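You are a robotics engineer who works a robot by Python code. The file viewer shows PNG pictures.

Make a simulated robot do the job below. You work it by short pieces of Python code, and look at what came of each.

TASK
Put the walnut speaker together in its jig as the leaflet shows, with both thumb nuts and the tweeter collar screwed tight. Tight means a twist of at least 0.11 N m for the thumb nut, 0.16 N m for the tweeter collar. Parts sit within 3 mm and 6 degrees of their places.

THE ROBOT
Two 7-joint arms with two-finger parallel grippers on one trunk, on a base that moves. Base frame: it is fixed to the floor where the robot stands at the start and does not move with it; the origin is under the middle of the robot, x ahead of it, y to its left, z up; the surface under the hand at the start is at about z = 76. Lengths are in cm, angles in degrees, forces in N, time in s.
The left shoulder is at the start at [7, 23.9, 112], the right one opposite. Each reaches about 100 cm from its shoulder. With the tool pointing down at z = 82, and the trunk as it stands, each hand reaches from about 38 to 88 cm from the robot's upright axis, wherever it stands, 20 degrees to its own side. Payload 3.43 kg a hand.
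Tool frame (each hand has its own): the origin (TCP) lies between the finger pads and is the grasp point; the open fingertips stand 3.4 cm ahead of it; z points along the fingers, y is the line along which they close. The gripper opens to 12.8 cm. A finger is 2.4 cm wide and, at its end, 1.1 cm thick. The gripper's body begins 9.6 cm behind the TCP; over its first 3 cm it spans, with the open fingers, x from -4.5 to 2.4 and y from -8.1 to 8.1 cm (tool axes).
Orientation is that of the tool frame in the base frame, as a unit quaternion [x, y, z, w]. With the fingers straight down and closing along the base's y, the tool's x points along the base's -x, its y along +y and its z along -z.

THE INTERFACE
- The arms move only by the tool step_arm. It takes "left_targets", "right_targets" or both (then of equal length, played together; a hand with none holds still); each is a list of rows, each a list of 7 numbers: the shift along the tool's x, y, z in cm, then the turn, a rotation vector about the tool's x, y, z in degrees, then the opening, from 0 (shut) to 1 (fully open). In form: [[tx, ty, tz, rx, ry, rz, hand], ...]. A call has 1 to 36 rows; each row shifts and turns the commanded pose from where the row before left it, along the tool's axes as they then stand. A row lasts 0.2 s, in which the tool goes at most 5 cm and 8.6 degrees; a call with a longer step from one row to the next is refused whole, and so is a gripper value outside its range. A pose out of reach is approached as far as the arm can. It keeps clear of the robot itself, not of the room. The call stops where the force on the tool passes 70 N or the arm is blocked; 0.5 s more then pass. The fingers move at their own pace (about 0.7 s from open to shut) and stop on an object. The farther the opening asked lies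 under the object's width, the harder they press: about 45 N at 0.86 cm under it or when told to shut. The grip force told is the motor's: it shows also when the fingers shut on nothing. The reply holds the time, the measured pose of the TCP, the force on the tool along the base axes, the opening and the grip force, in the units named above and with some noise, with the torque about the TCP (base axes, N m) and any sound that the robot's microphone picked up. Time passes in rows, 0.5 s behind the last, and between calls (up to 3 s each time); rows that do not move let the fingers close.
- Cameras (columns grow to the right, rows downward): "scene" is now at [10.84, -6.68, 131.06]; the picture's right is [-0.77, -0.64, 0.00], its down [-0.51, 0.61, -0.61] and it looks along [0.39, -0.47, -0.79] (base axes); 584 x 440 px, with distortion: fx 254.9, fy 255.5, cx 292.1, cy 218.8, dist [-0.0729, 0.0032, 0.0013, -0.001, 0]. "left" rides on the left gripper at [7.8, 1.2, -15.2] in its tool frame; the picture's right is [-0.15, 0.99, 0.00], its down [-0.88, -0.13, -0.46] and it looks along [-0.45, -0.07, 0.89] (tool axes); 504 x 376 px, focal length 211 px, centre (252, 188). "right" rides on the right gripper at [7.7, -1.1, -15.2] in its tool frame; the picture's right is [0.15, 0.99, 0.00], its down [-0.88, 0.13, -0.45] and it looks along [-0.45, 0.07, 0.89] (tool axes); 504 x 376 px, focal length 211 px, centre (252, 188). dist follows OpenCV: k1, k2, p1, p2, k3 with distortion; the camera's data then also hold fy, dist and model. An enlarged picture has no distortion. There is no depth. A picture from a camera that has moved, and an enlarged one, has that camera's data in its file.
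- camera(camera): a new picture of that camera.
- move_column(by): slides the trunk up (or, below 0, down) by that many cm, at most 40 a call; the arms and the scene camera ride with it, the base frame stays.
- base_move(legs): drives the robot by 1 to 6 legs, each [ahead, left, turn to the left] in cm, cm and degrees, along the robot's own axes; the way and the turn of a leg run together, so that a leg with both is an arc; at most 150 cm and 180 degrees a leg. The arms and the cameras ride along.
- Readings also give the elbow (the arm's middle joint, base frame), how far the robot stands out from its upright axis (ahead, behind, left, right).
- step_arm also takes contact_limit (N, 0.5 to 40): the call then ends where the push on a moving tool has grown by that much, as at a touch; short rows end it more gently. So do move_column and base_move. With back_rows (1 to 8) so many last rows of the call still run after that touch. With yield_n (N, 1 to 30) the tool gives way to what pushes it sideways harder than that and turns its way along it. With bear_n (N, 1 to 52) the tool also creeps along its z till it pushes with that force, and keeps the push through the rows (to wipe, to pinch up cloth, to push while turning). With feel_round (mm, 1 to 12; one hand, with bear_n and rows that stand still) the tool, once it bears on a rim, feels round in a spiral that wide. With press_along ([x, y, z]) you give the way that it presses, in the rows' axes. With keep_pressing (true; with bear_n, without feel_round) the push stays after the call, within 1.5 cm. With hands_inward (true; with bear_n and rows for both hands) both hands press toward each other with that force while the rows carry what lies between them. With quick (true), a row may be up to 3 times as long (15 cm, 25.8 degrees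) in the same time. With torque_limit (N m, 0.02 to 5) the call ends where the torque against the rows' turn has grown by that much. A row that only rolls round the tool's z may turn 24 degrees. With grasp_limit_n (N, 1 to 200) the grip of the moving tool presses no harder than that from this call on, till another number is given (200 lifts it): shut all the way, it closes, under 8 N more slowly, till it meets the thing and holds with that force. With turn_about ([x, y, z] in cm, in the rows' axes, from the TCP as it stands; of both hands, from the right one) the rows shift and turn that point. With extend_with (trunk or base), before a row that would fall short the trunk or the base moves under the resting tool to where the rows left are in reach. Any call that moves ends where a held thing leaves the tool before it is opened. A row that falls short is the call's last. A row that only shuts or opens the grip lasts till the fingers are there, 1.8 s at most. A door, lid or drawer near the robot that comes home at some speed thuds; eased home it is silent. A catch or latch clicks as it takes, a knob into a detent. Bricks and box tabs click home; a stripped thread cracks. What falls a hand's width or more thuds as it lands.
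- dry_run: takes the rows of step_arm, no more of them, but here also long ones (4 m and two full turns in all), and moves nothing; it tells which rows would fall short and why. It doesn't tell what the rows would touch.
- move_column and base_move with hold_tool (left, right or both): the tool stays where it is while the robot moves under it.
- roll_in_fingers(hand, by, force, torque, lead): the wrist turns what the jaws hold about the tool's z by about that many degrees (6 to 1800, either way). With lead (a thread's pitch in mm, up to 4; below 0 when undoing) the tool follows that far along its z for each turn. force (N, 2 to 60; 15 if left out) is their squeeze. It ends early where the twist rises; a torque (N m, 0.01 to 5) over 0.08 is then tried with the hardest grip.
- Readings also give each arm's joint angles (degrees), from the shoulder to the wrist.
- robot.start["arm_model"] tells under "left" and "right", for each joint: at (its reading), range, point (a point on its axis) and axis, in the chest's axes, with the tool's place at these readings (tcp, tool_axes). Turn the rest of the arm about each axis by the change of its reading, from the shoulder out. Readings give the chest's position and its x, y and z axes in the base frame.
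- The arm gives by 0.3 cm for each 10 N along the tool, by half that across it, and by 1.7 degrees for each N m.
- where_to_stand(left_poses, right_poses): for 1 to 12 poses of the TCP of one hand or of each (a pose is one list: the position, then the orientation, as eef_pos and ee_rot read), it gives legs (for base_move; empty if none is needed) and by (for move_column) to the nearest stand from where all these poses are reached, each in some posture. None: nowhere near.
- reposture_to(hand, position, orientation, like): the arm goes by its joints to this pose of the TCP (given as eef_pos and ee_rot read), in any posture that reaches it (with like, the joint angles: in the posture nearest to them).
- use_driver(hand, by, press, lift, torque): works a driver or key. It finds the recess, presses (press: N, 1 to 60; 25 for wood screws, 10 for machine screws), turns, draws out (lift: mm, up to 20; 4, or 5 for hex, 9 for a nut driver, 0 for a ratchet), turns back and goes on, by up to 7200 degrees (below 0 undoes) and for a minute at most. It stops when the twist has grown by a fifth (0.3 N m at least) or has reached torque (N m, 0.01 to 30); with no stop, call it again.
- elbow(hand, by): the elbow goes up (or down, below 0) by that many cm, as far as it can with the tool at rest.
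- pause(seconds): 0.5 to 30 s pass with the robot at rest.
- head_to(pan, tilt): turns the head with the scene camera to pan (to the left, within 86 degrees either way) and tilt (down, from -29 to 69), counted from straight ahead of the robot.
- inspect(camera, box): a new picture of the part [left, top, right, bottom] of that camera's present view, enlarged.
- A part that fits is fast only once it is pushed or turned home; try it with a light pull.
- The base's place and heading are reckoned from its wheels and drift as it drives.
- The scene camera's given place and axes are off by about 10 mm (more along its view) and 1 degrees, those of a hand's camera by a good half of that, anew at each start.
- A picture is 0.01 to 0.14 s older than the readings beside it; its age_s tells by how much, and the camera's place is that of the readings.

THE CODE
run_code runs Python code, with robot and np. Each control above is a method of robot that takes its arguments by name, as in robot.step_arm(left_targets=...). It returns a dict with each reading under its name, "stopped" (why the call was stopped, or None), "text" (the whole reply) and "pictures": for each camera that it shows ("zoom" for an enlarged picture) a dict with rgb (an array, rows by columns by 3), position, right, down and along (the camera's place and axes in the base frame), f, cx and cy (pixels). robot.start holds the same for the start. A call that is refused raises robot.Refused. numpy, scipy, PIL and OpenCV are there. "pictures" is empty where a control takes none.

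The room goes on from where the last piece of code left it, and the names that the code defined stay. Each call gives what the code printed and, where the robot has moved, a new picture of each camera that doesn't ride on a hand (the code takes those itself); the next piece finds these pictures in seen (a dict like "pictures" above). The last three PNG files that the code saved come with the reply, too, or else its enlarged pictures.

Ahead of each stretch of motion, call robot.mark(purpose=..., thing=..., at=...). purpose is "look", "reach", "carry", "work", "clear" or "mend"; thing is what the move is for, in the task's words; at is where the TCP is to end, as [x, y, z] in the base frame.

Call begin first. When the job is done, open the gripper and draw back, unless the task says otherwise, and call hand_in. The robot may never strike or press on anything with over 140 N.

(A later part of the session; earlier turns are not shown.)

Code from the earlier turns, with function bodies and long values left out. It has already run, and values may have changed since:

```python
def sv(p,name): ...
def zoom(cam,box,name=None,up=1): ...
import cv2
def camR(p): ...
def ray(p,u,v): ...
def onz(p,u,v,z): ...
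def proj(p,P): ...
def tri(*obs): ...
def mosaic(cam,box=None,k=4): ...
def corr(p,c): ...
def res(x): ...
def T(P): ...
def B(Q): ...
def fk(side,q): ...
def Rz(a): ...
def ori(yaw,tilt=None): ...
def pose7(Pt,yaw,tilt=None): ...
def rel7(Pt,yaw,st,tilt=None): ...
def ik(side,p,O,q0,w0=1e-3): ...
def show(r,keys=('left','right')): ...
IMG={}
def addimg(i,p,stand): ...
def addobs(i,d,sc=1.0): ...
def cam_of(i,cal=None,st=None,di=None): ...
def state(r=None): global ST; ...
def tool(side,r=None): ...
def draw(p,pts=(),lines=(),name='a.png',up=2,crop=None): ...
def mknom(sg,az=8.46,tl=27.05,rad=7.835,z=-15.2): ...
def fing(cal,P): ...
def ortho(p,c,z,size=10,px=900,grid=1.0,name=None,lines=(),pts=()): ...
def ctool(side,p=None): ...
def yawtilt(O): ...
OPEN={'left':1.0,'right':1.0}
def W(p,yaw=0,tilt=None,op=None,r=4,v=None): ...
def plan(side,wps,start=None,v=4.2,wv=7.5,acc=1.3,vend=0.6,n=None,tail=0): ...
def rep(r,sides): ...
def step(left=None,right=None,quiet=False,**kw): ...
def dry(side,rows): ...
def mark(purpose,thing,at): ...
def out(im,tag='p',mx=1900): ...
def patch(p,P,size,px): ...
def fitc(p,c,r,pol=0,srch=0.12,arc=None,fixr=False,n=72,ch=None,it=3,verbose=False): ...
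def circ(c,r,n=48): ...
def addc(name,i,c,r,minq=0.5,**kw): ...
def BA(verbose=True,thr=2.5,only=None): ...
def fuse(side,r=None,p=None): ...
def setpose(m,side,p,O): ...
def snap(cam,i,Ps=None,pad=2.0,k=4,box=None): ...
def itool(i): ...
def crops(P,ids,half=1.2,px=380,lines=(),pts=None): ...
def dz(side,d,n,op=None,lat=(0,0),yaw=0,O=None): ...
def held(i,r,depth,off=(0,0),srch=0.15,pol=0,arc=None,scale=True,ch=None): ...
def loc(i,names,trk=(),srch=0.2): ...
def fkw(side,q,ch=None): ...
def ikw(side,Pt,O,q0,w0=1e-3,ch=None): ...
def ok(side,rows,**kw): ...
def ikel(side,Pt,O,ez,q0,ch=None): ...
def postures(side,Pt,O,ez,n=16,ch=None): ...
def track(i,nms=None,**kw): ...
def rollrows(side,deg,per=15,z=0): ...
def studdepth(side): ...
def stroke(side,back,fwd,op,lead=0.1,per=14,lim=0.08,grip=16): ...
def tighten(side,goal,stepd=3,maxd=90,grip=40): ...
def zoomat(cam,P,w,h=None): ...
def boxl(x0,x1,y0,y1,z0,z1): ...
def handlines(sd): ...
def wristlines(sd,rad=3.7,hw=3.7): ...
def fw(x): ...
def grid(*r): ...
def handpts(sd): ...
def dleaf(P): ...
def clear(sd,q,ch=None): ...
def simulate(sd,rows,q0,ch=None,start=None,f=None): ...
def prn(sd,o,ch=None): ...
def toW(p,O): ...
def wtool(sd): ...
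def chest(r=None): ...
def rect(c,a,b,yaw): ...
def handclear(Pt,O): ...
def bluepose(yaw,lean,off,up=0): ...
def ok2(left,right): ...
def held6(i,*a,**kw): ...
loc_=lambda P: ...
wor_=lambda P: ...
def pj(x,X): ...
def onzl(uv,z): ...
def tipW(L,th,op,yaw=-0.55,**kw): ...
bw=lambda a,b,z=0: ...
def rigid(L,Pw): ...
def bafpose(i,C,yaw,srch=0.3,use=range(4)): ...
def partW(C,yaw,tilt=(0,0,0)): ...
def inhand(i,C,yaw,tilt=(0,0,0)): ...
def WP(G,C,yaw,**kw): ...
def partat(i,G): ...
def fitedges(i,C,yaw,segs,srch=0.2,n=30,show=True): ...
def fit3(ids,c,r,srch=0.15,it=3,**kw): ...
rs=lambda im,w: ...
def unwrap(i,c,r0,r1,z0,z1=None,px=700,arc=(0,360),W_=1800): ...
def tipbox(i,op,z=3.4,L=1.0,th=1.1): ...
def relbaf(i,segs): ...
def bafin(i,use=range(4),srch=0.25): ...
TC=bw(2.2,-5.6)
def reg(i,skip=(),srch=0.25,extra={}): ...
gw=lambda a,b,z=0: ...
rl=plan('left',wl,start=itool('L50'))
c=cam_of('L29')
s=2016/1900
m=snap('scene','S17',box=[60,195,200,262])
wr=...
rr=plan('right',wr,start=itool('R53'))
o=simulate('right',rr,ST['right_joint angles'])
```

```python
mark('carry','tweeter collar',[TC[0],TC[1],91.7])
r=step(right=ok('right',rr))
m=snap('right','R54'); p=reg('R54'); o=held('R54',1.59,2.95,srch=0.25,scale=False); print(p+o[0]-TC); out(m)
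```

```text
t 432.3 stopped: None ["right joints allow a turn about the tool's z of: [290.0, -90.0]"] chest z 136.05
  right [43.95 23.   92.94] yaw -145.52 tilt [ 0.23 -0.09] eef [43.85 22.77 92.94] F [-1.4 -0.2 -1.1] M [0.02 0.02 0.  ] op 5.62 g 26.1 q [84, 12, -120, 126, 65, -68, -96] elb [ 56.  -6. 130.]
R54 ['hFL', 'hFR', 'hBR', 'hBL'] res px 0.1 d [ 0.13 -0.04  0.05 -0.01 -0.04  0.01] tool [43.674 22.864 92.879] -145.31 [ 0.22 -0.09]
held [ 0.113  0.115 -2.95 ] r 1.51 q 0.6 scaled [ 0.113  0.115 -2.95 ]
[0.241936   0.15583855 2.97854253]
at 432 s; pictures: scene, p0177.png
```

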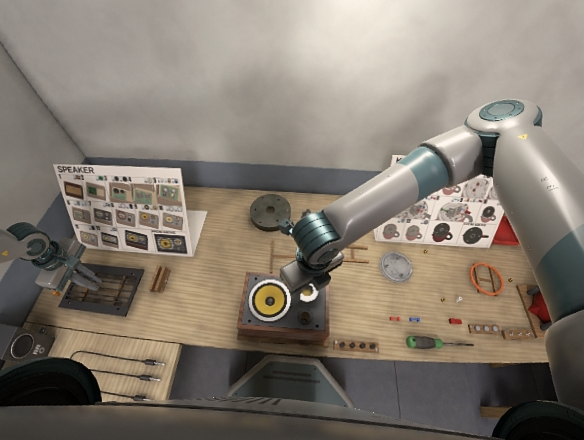

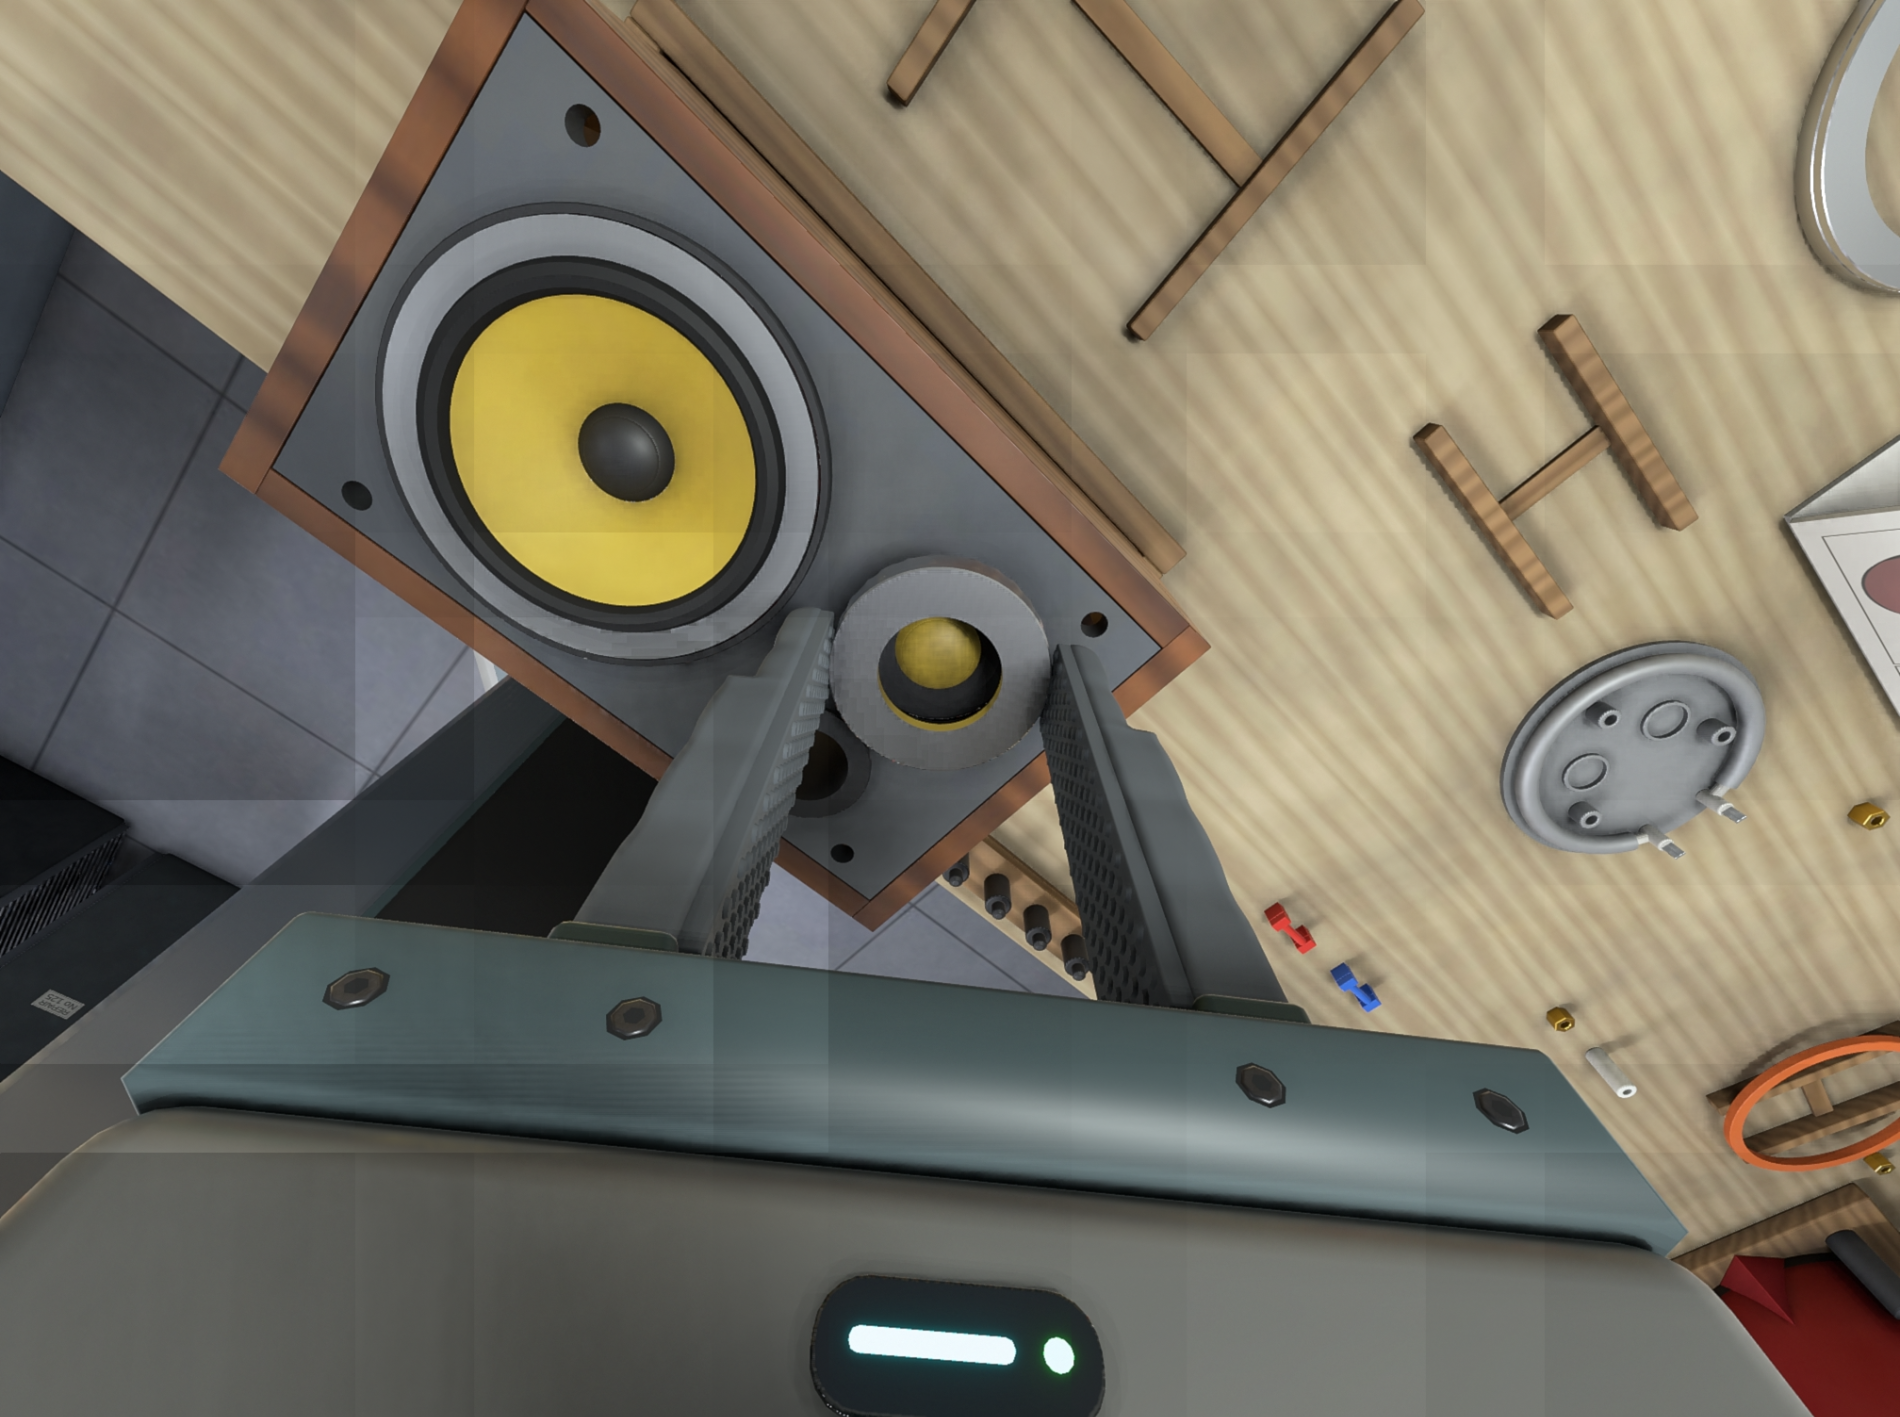

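```python
r=step(right=dz('right',0.75,4,op=0,lat=(-0.11,-0.04)),contact_limit=3)
m=snap('right','R55'); p=reg('R55'); o=held('R55',1.59,2.95,srch=0.08,scale=False,arc=(-70,150),off=(0.025,0.017)); print(p+o[0]-TC); out(m)
```

```text
t 433.6 stopped: None ["right joints allow a turn about the tool's z of: [300.0, -90.0]"] chest z 136.05
  right [43.9  22.88 92.18] yaw -145.02 tilt [0.17 0.06] eef [43.95 22.72 92.07] F [ 0.  -0.5 -1.1] M [-0.01 -0.02  0.03] op 5.62 g 26.0 q [84, 12, -121, 126, 64, -68, -96] elb [ 56.  -6. 129.]
R55 ['hFL', 'hFR', 'hBR', 'hBL'] res px 0.0 d [-0.01  0.04 -0.02 -0.03  0.02  0.04] tool [43.581 22.84  92.17 ] -144.83 [0.2  0.03]
held [ 0.026  0.041 -2.95 ] r 1.589 q 0.96 scaled [ 0.026  0.041 -2.95 ]
[0.06173451 0.05751775 2.26984844]
at 434 s; pictures: scene, p0178.png
```

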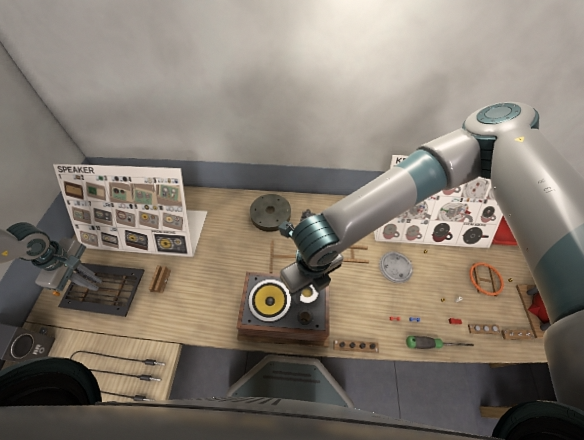

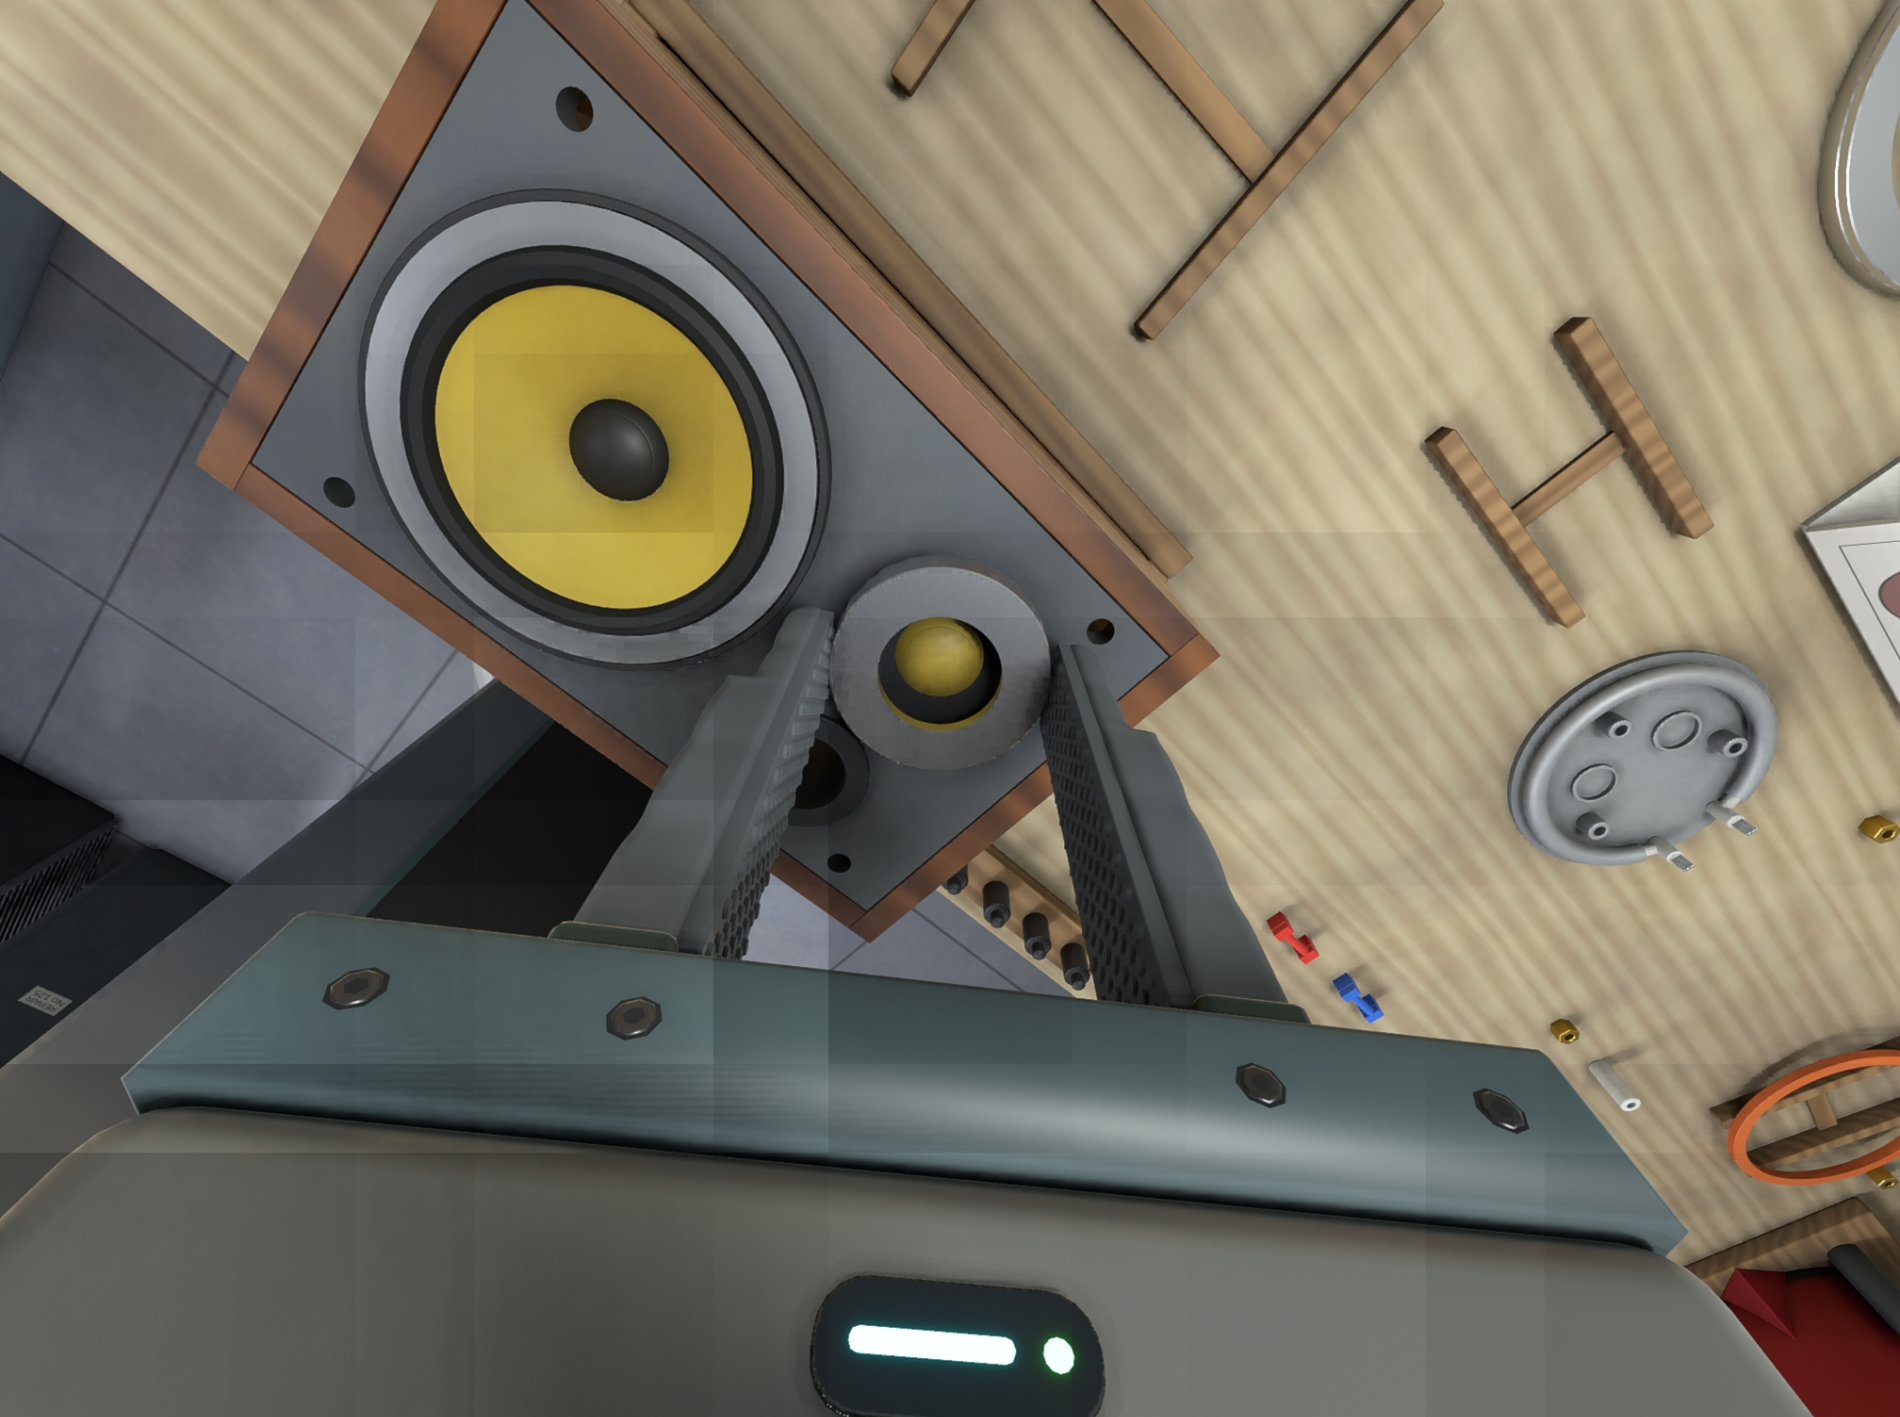

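```python
r=step(right=dz('right',0.15,1,op=0,lat=(-0.05,-0.045))+dz('right',1.0,7,op=0),contact_limit=3)
m=snap('right','R56'); p=reg('R56'); o=held('R56',1.59,2.95,srch=0.08,scale=False,arc=(-70,150),off=(0.025,0.017)); print(p+o[0]-TC); out(m)
```

```text
t 435.3 stopped: stopped in row 6 (right hand): the force on the tool changed by as much as was asked; the commanded pose now lies on the row's line, as far along as the tool got ["right joints allow a turn about the tool's z of: [300.0, -90.0]", "stopped in row 6 (right hand): the force on the tool changed by as much as was asked; the commanded pose now lies on the row's line, as far along as the tool got"] chest z 136.04
  right [43.82 22.93 91.53] yaw -145.00 tilt [0.08 0.05] eef [43.76 22.72 91.37] F [-0.6  0.2 -1.5] M [ 0.   -0.01  0.01] op 5.61 g 25.8 q [83, 12, -122, 125, 63, -68, -96] elb [ 56.  -6. 129.]
R56 ['hFL', 'hFR', 'hBR', 'hBL'] res px 0.1 d [ 0.1   0.09 -0.08 -0.04 -0.04  0.06] tool [43.501 22.782 91.568] -144.86 [0.14 0.02]
held [ 0.032  0.032 -2.95 ] r 1.594 q 1.0 scaled [ 0.032  0.032 -2.95 ]
[-0.0126506  -0.00870382  1.66770648]
at 435 s; pictures: scene, p0179.png
```

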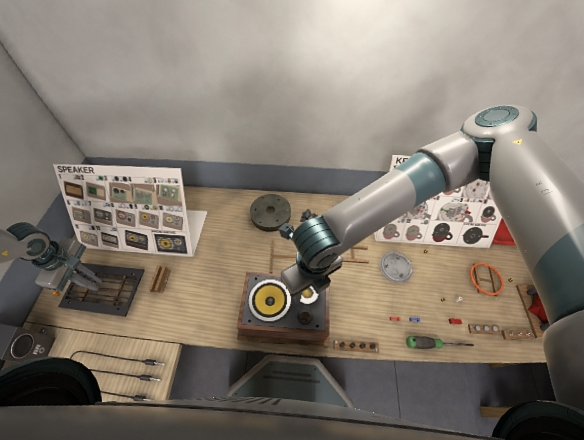

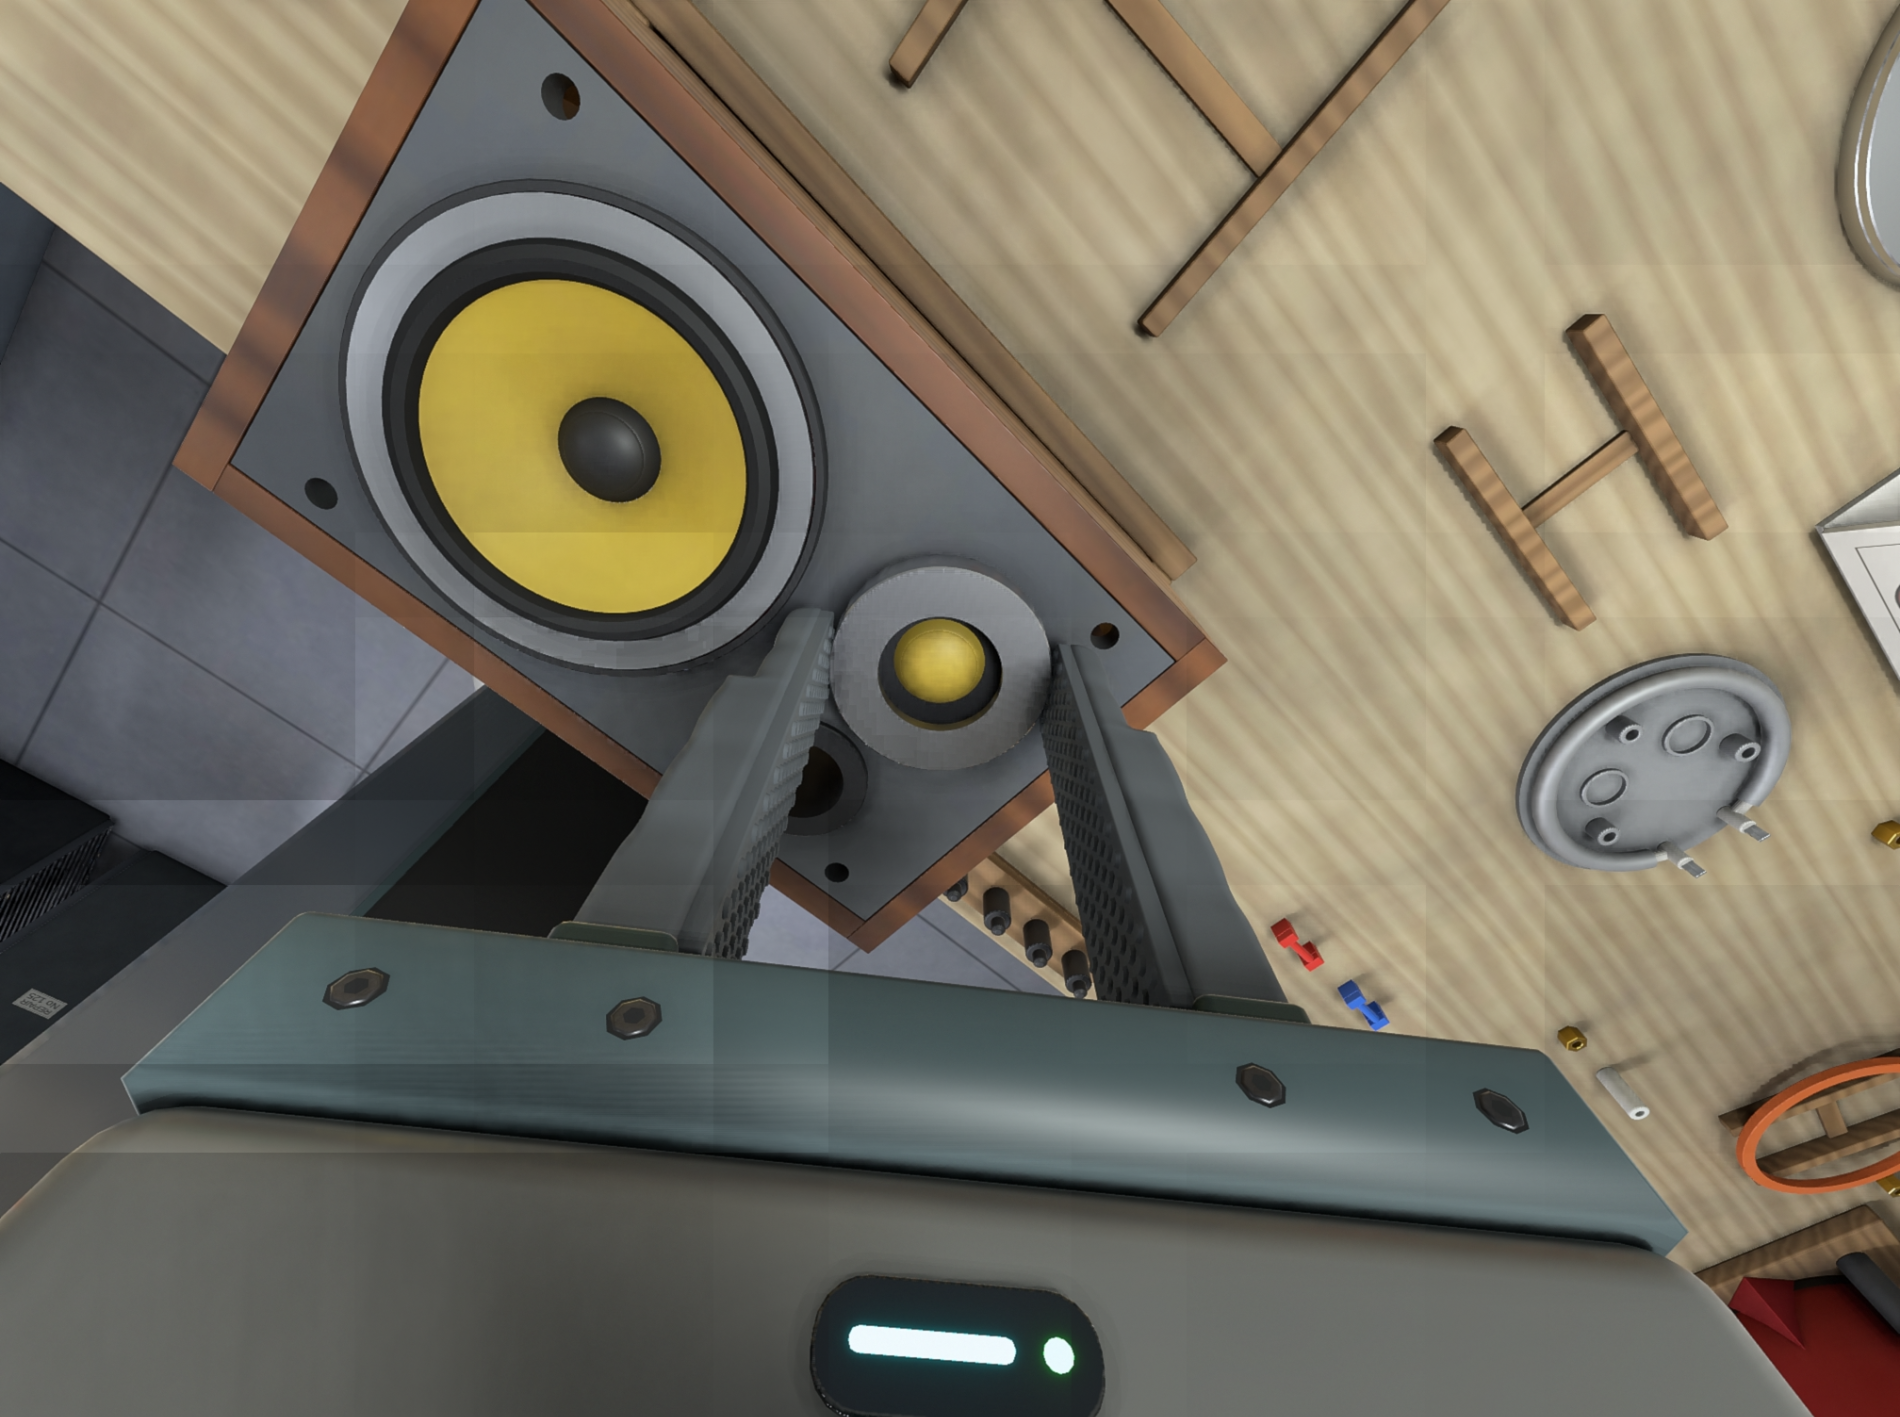

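```python
mark('work','tweeter collar',[TC[0],TC[1],91.2])
r=step(right=ok('right',rollrows('right',270,14)),bear_n=4,torque_limit=0.1)
m=snap('right','R57'); p=reg('R57'); o=held('R57',1.59,2.95,srch=0.08,scale=False); print(p+o[0]-TC); out(m)
```

```text
t 440.1 stopped: None ["right joints allow a turn about the tool's z of: [30.0, -360.0]"] chest z 136.12
  right [43.97 22.78 91.42] yaw -55.32 tilt [ 0.   -0.28] eef [43.89 22.75 91.29] F [1.8 1.  3. ] M [0.01 0.01 0.03] op 5.61 g 25.9 q [34, 17, -68, 125, 43, -116, 140] elb [ 38.  -8. 102.]
R57 ['hFR', 'hBR', 'hBL', 'port'] res px 0.1 d [-0.06  0.03 -0.06  0.02 -0.02 -0.01] tool [43.566 22.782 91.422] -55.16 [ 0.01 -0.22]
held [-0.015  0.032 -2.95 ] r 1.591 q 1.0 scaled [-0.015  0.032 -2.95 ]
[ 0.00523202 -0.00892732  1.52156886]
at 440 s; pictures: scene, p0180.png
```

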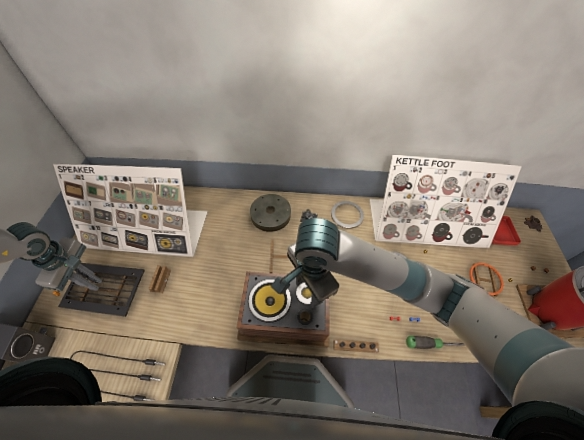

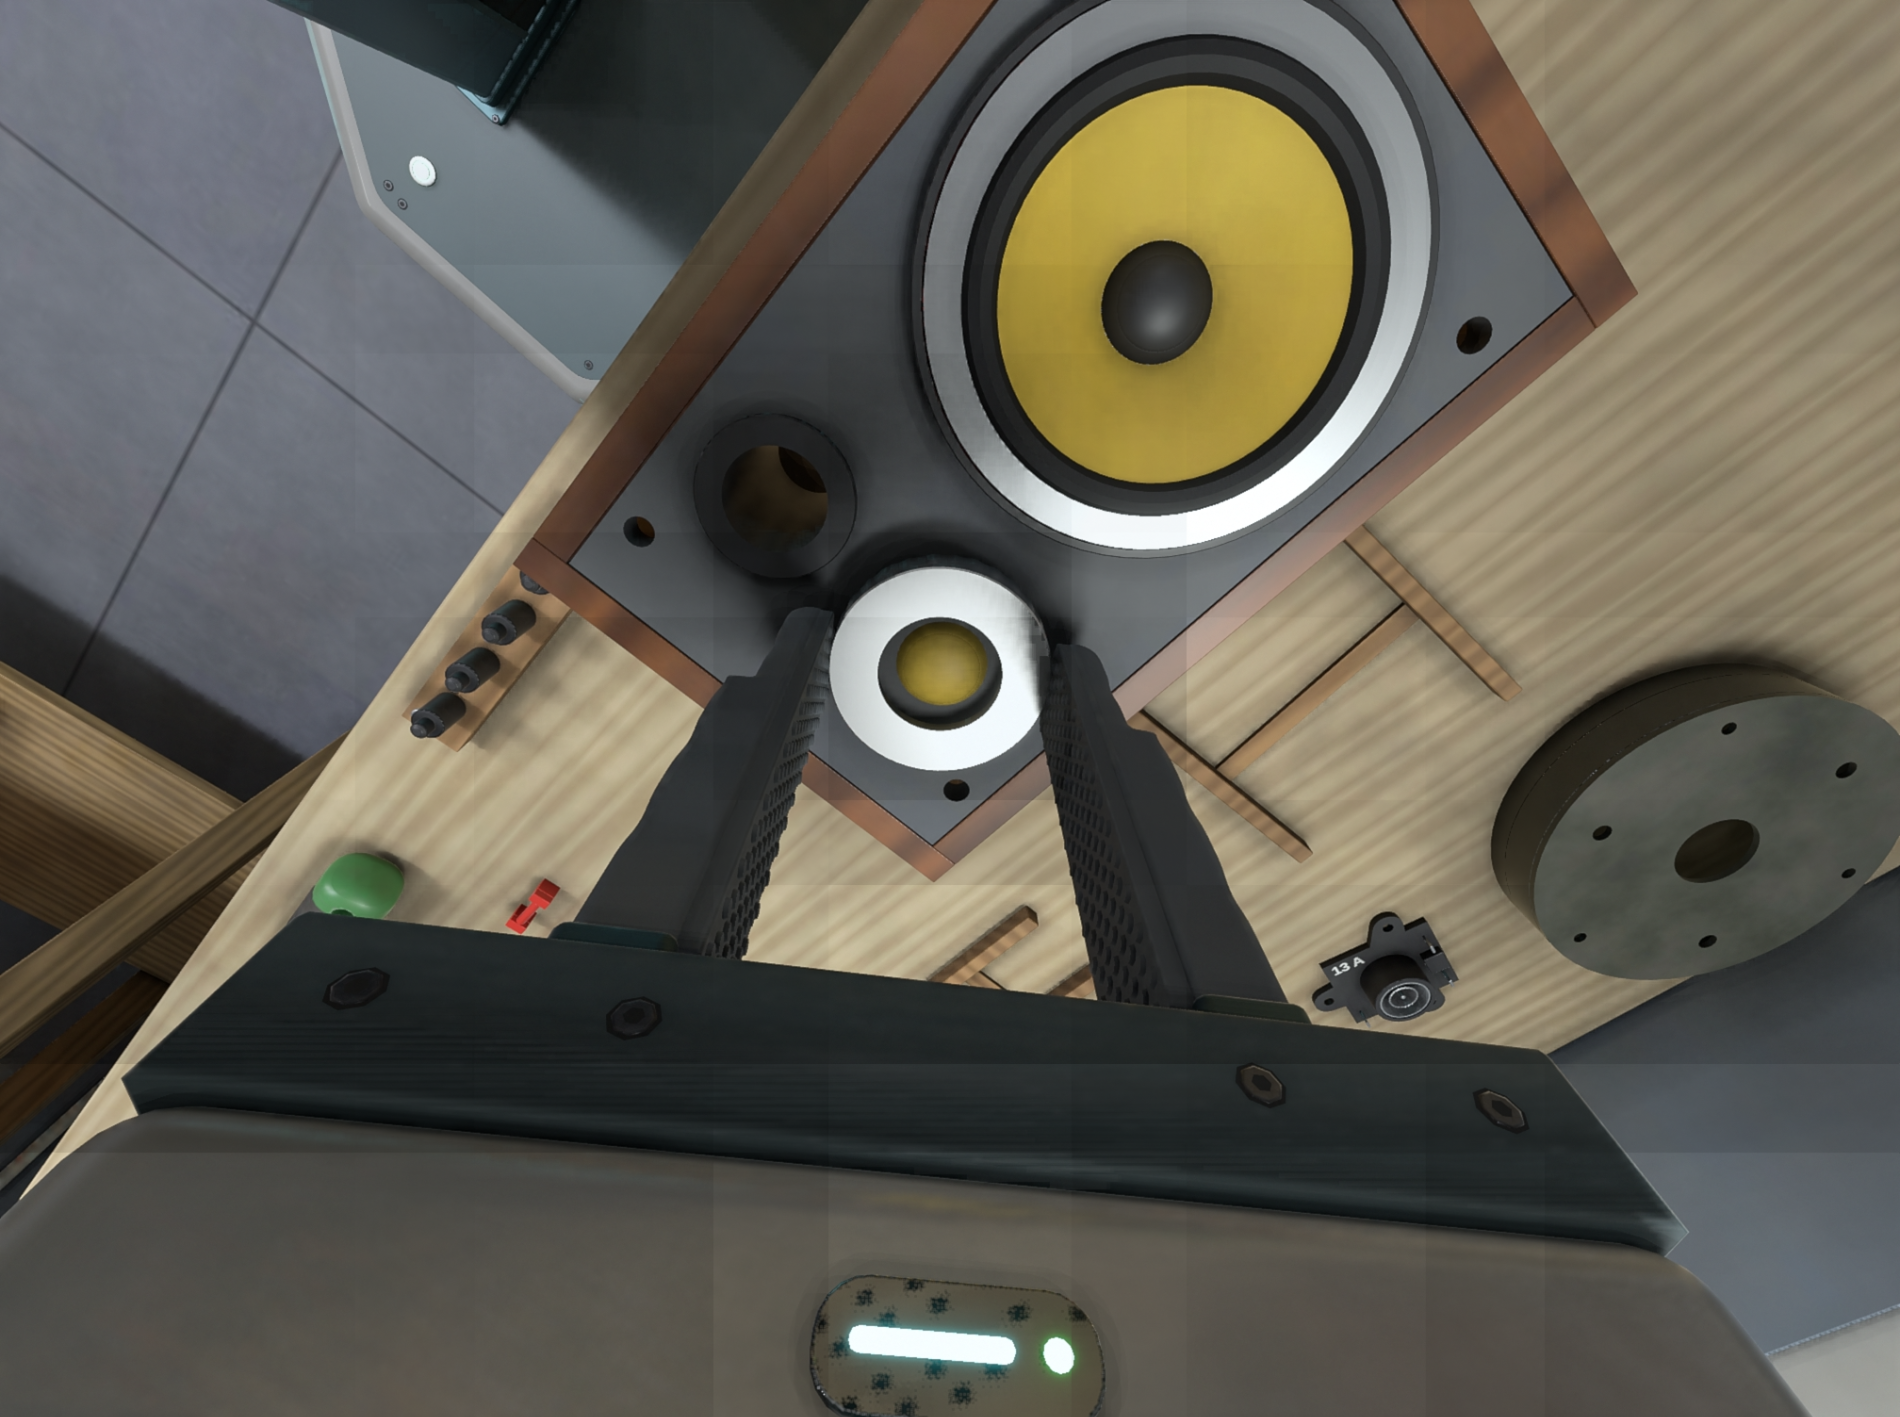

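```python
def stroke2(side,back,fwd,op,lead=0.15,per=14,lim=0.09,grip=25,up=0):
    OPEN[side]=op/12.8
    r=step(**{side:ok(side,[[0,0,0,0,0,0,op/12.8]]+rollrows(side,-back,23,z=-up)+[[0,0,0,0,0,0,0.0]])},grasp_limit_n=grip)
    if r['stopped']: return r
    return step(**{side:rollrows(side,fwd,per,z=lead*fwd/360)},torque_limit=lim)
r=stroke2('right',270,240,6.5,up=0.14)
m=snap('right','R58'); p=reg('R58'); o=held('R58',1.59,2.95,srch=0.1,scale=False); print(p+o[0]-TC); out(m)
```

```text
t 444.1 stopped: None ["right joints allow a turn about the tool's z of: [300.0, -90.0]"] chest z 136.0
  right [43.75 22.78 91.41] yaw -145.05 tilt [0.1  0.26] eef [43.74 22.91 91.38] F [-0.   0.7 -0.3] M [ 0.01  0.   -0.03] op 5.6 g 21.4 q [82, 13, -121, 125, 63, -69, -97] elb [ 55.  -6. 129.]
t 448.3 stopped: None ["right joints allow a turn about the tool's z of: [60.0, -330.0]"] chest z 135.85
  right [44.03 22.88 91.33] yaw -25.32 tilt [-0.3  -0.44] eef [43.97 22.82 91.29] F [4.5 3.8 1.7] M [-0.22  0.06  0.03] op 5.6 g 21.8 q [52, 20, -87, 125, 54, -101, 124] elb [ 46. -11. 110.]
R58 ['hFL', 'hFR', 'hBR', 'hBL', 'port'] res px 0.1 d [-0.12 -0.02 -0.04  0.06 -0.01 -0.07] tool [43.612 22.798 91.329] -25.1 [-0.32 -0.26]
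held [-0.075  0.026 -2.95 ] r 1.585 q 1.0 scaled [-0.075  0.026 -2.95 ]
[-8.64315362e-03  1.10082509e-03  1.42865037e+00]
at 448 s; pictures: scene, p0181.png
```

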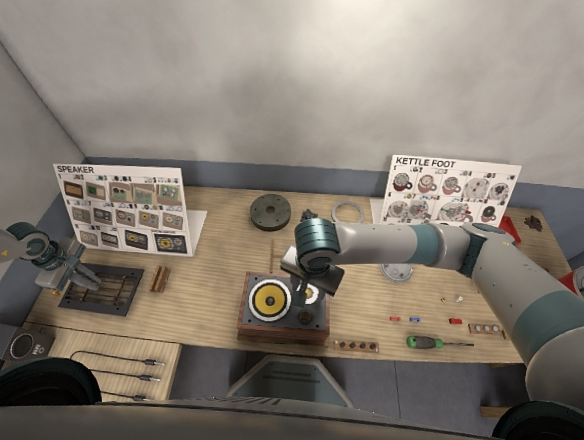

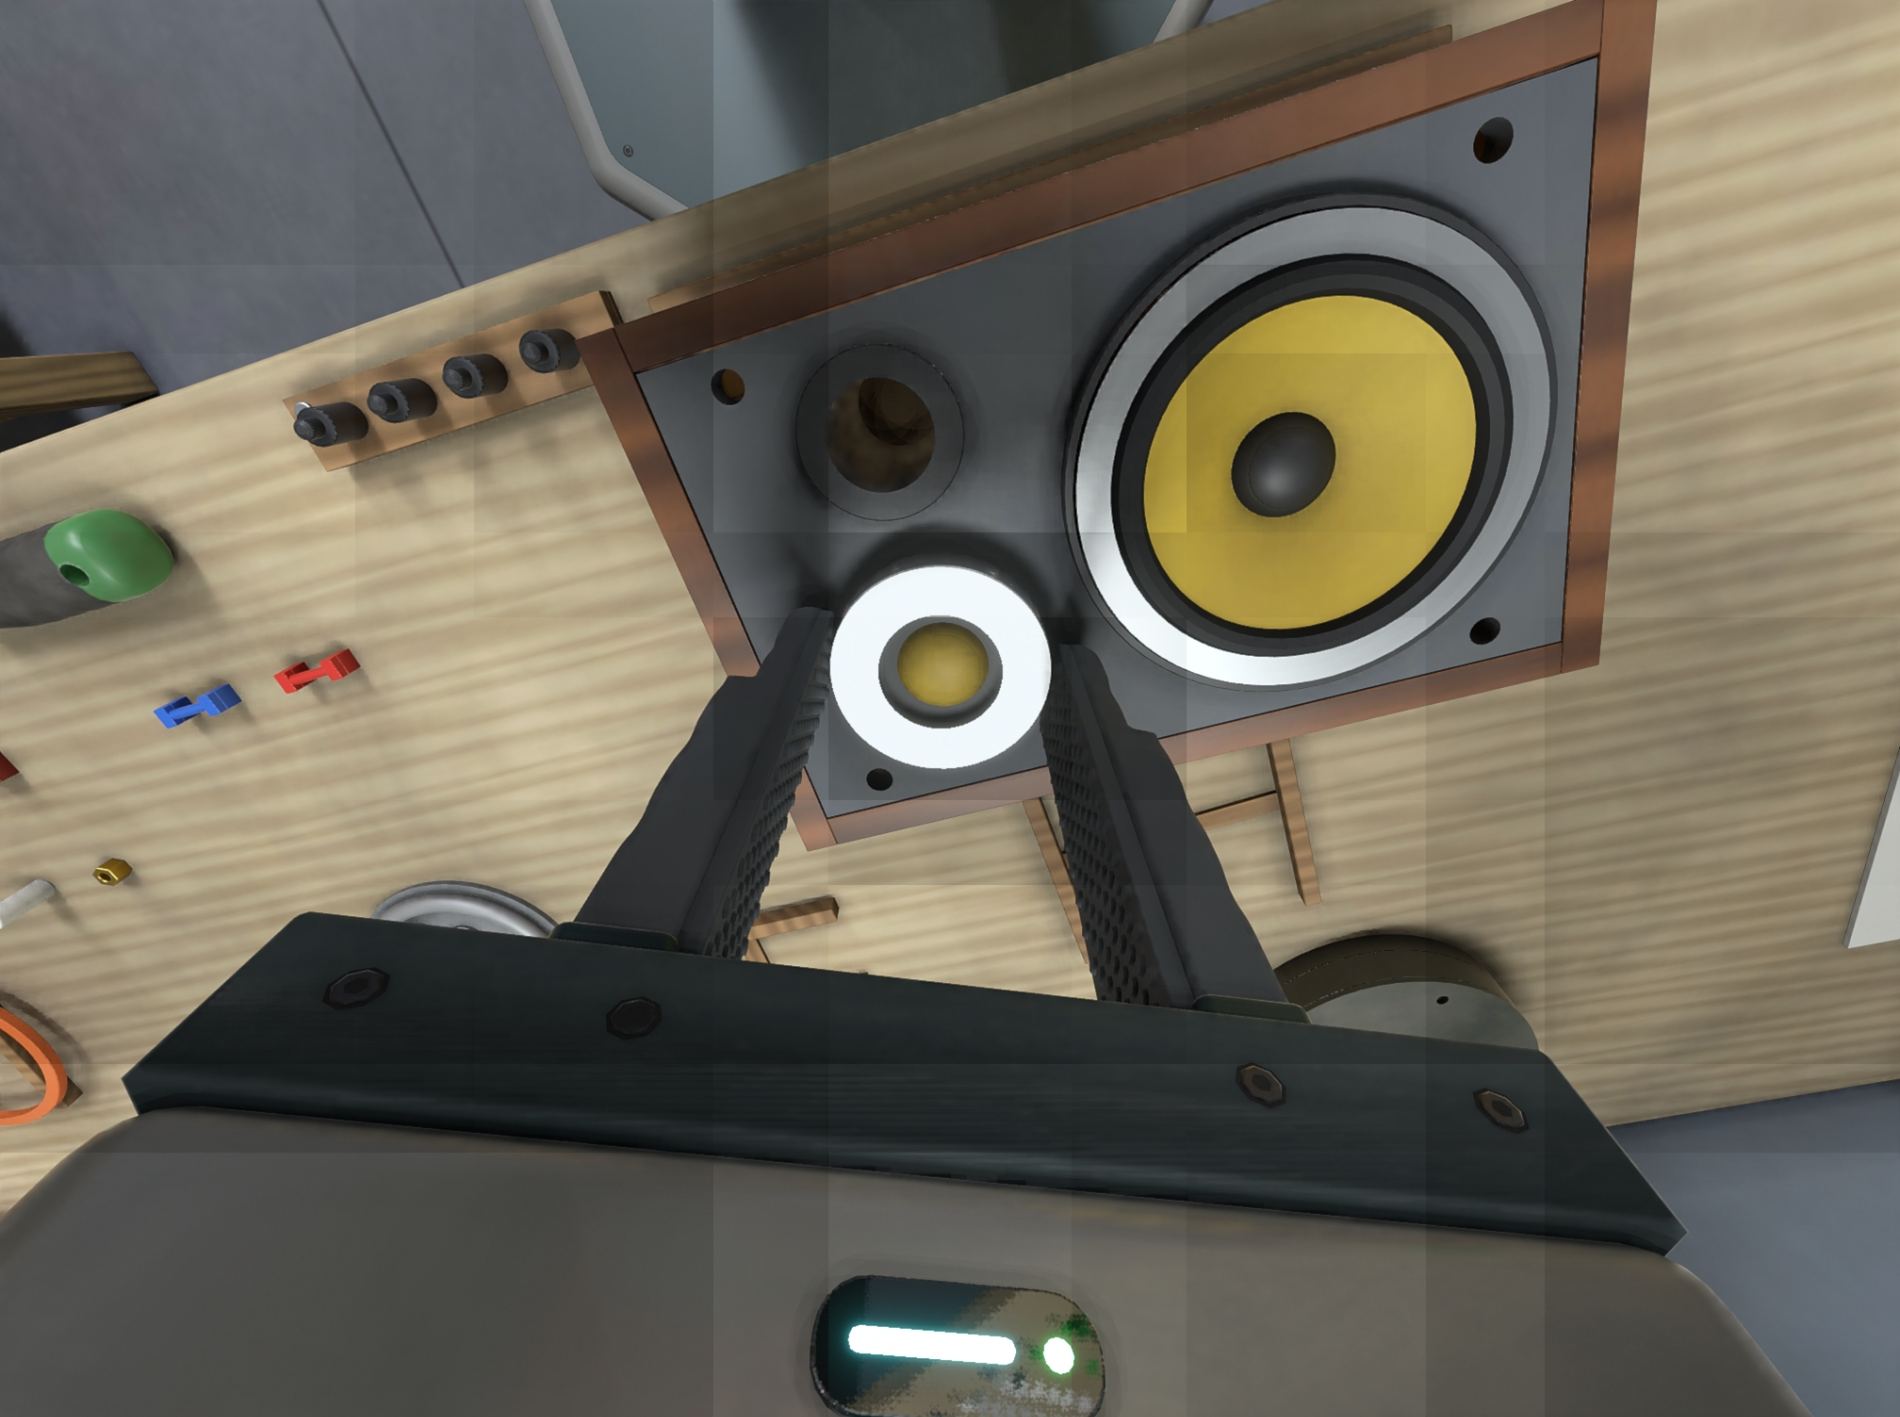

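```python
def stroke2(side,back,fwd,op,lead=0.15,per=14,lim=0.09,grip=25,up=0,lat=(0,0)):
    OPEN[side]=op/12.8
    r=step(**{side:ok(side,[[0,0,0,0,0,0,op/12.8]]+dz(side,-up,1,op=op,lat=lat,yaw=8)+rollrows(side,-back+8,23.5)+[[0,0,0,0,0,0,0.0]])},grasp_limit_n=grip)
    if r['stopped']: return r
    return step(**{side:rollrows(side,fwd,per,z=lead*fwd/360)},torque_limit=lim)
r=stroke2('right',240,230,6.5,up=0.0,lat=(0.06,0.045))
m=snap('right','R59'); p=reg('R59'); o=held('R59',1.592,2.95,srch=0.1); print(p+o[0]-TC); out(m)
```

```text
t 452.8 stopped: None ["right joints allow a turn about the tool's z of: [300.0, -90.0]"] chest z 135.67
  right [43.88 22.84 91.36] yaw -144.84 tilt [0.08 0.12] eef [43.84 22.84 91.31] F [ 0.1 -0.4  3.5] M [-0.01 -0.01 -0.02] op 5.57 g 21.9 q [89, 8, -128, 125, 64, -60, -92] elb [ 57.  -3. 133.]
t 456.3 stopped: stopped in row 16 (right hand): the torque grew by the amount asked; the commanded pose is now the measured one ["right joints allow a turn about the tool's z of: [110.0, -280.0]", 'stopped in row 16 (right hand): the torque grew by the amount asked; the commanded pose is now the measured one'] chest z 135.95
  right [43.87 22.88 91.19] yaw 23.89 tilt [-0.21  0.04] eef [43.88 22.82 91.04] F [-2.3  0.5  0.5] M [ 0.06  0.06 -0.13] op 5.57 g 21.6 q [59, 20, -96, 125, 57, -94, 80] elb [ 49. -11. 114.]
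R59 ['hFL', 'hFR', 'port'] res px 0.2 d [-0.   -0.04 -0.08  0.02 -0.13  0.29] tool [43.527 22.825 91.167] 23.7 [-0.26  0.13]
held [ 2.70e-02  2.00e-03 -2.95e+00] r 1.588 q 1.0 scaled [ 0.045  0.012 -2.994]
[0.02538712 0.01407853 1.22337214]
at 456 s; pictures: scene, p0182.png
```

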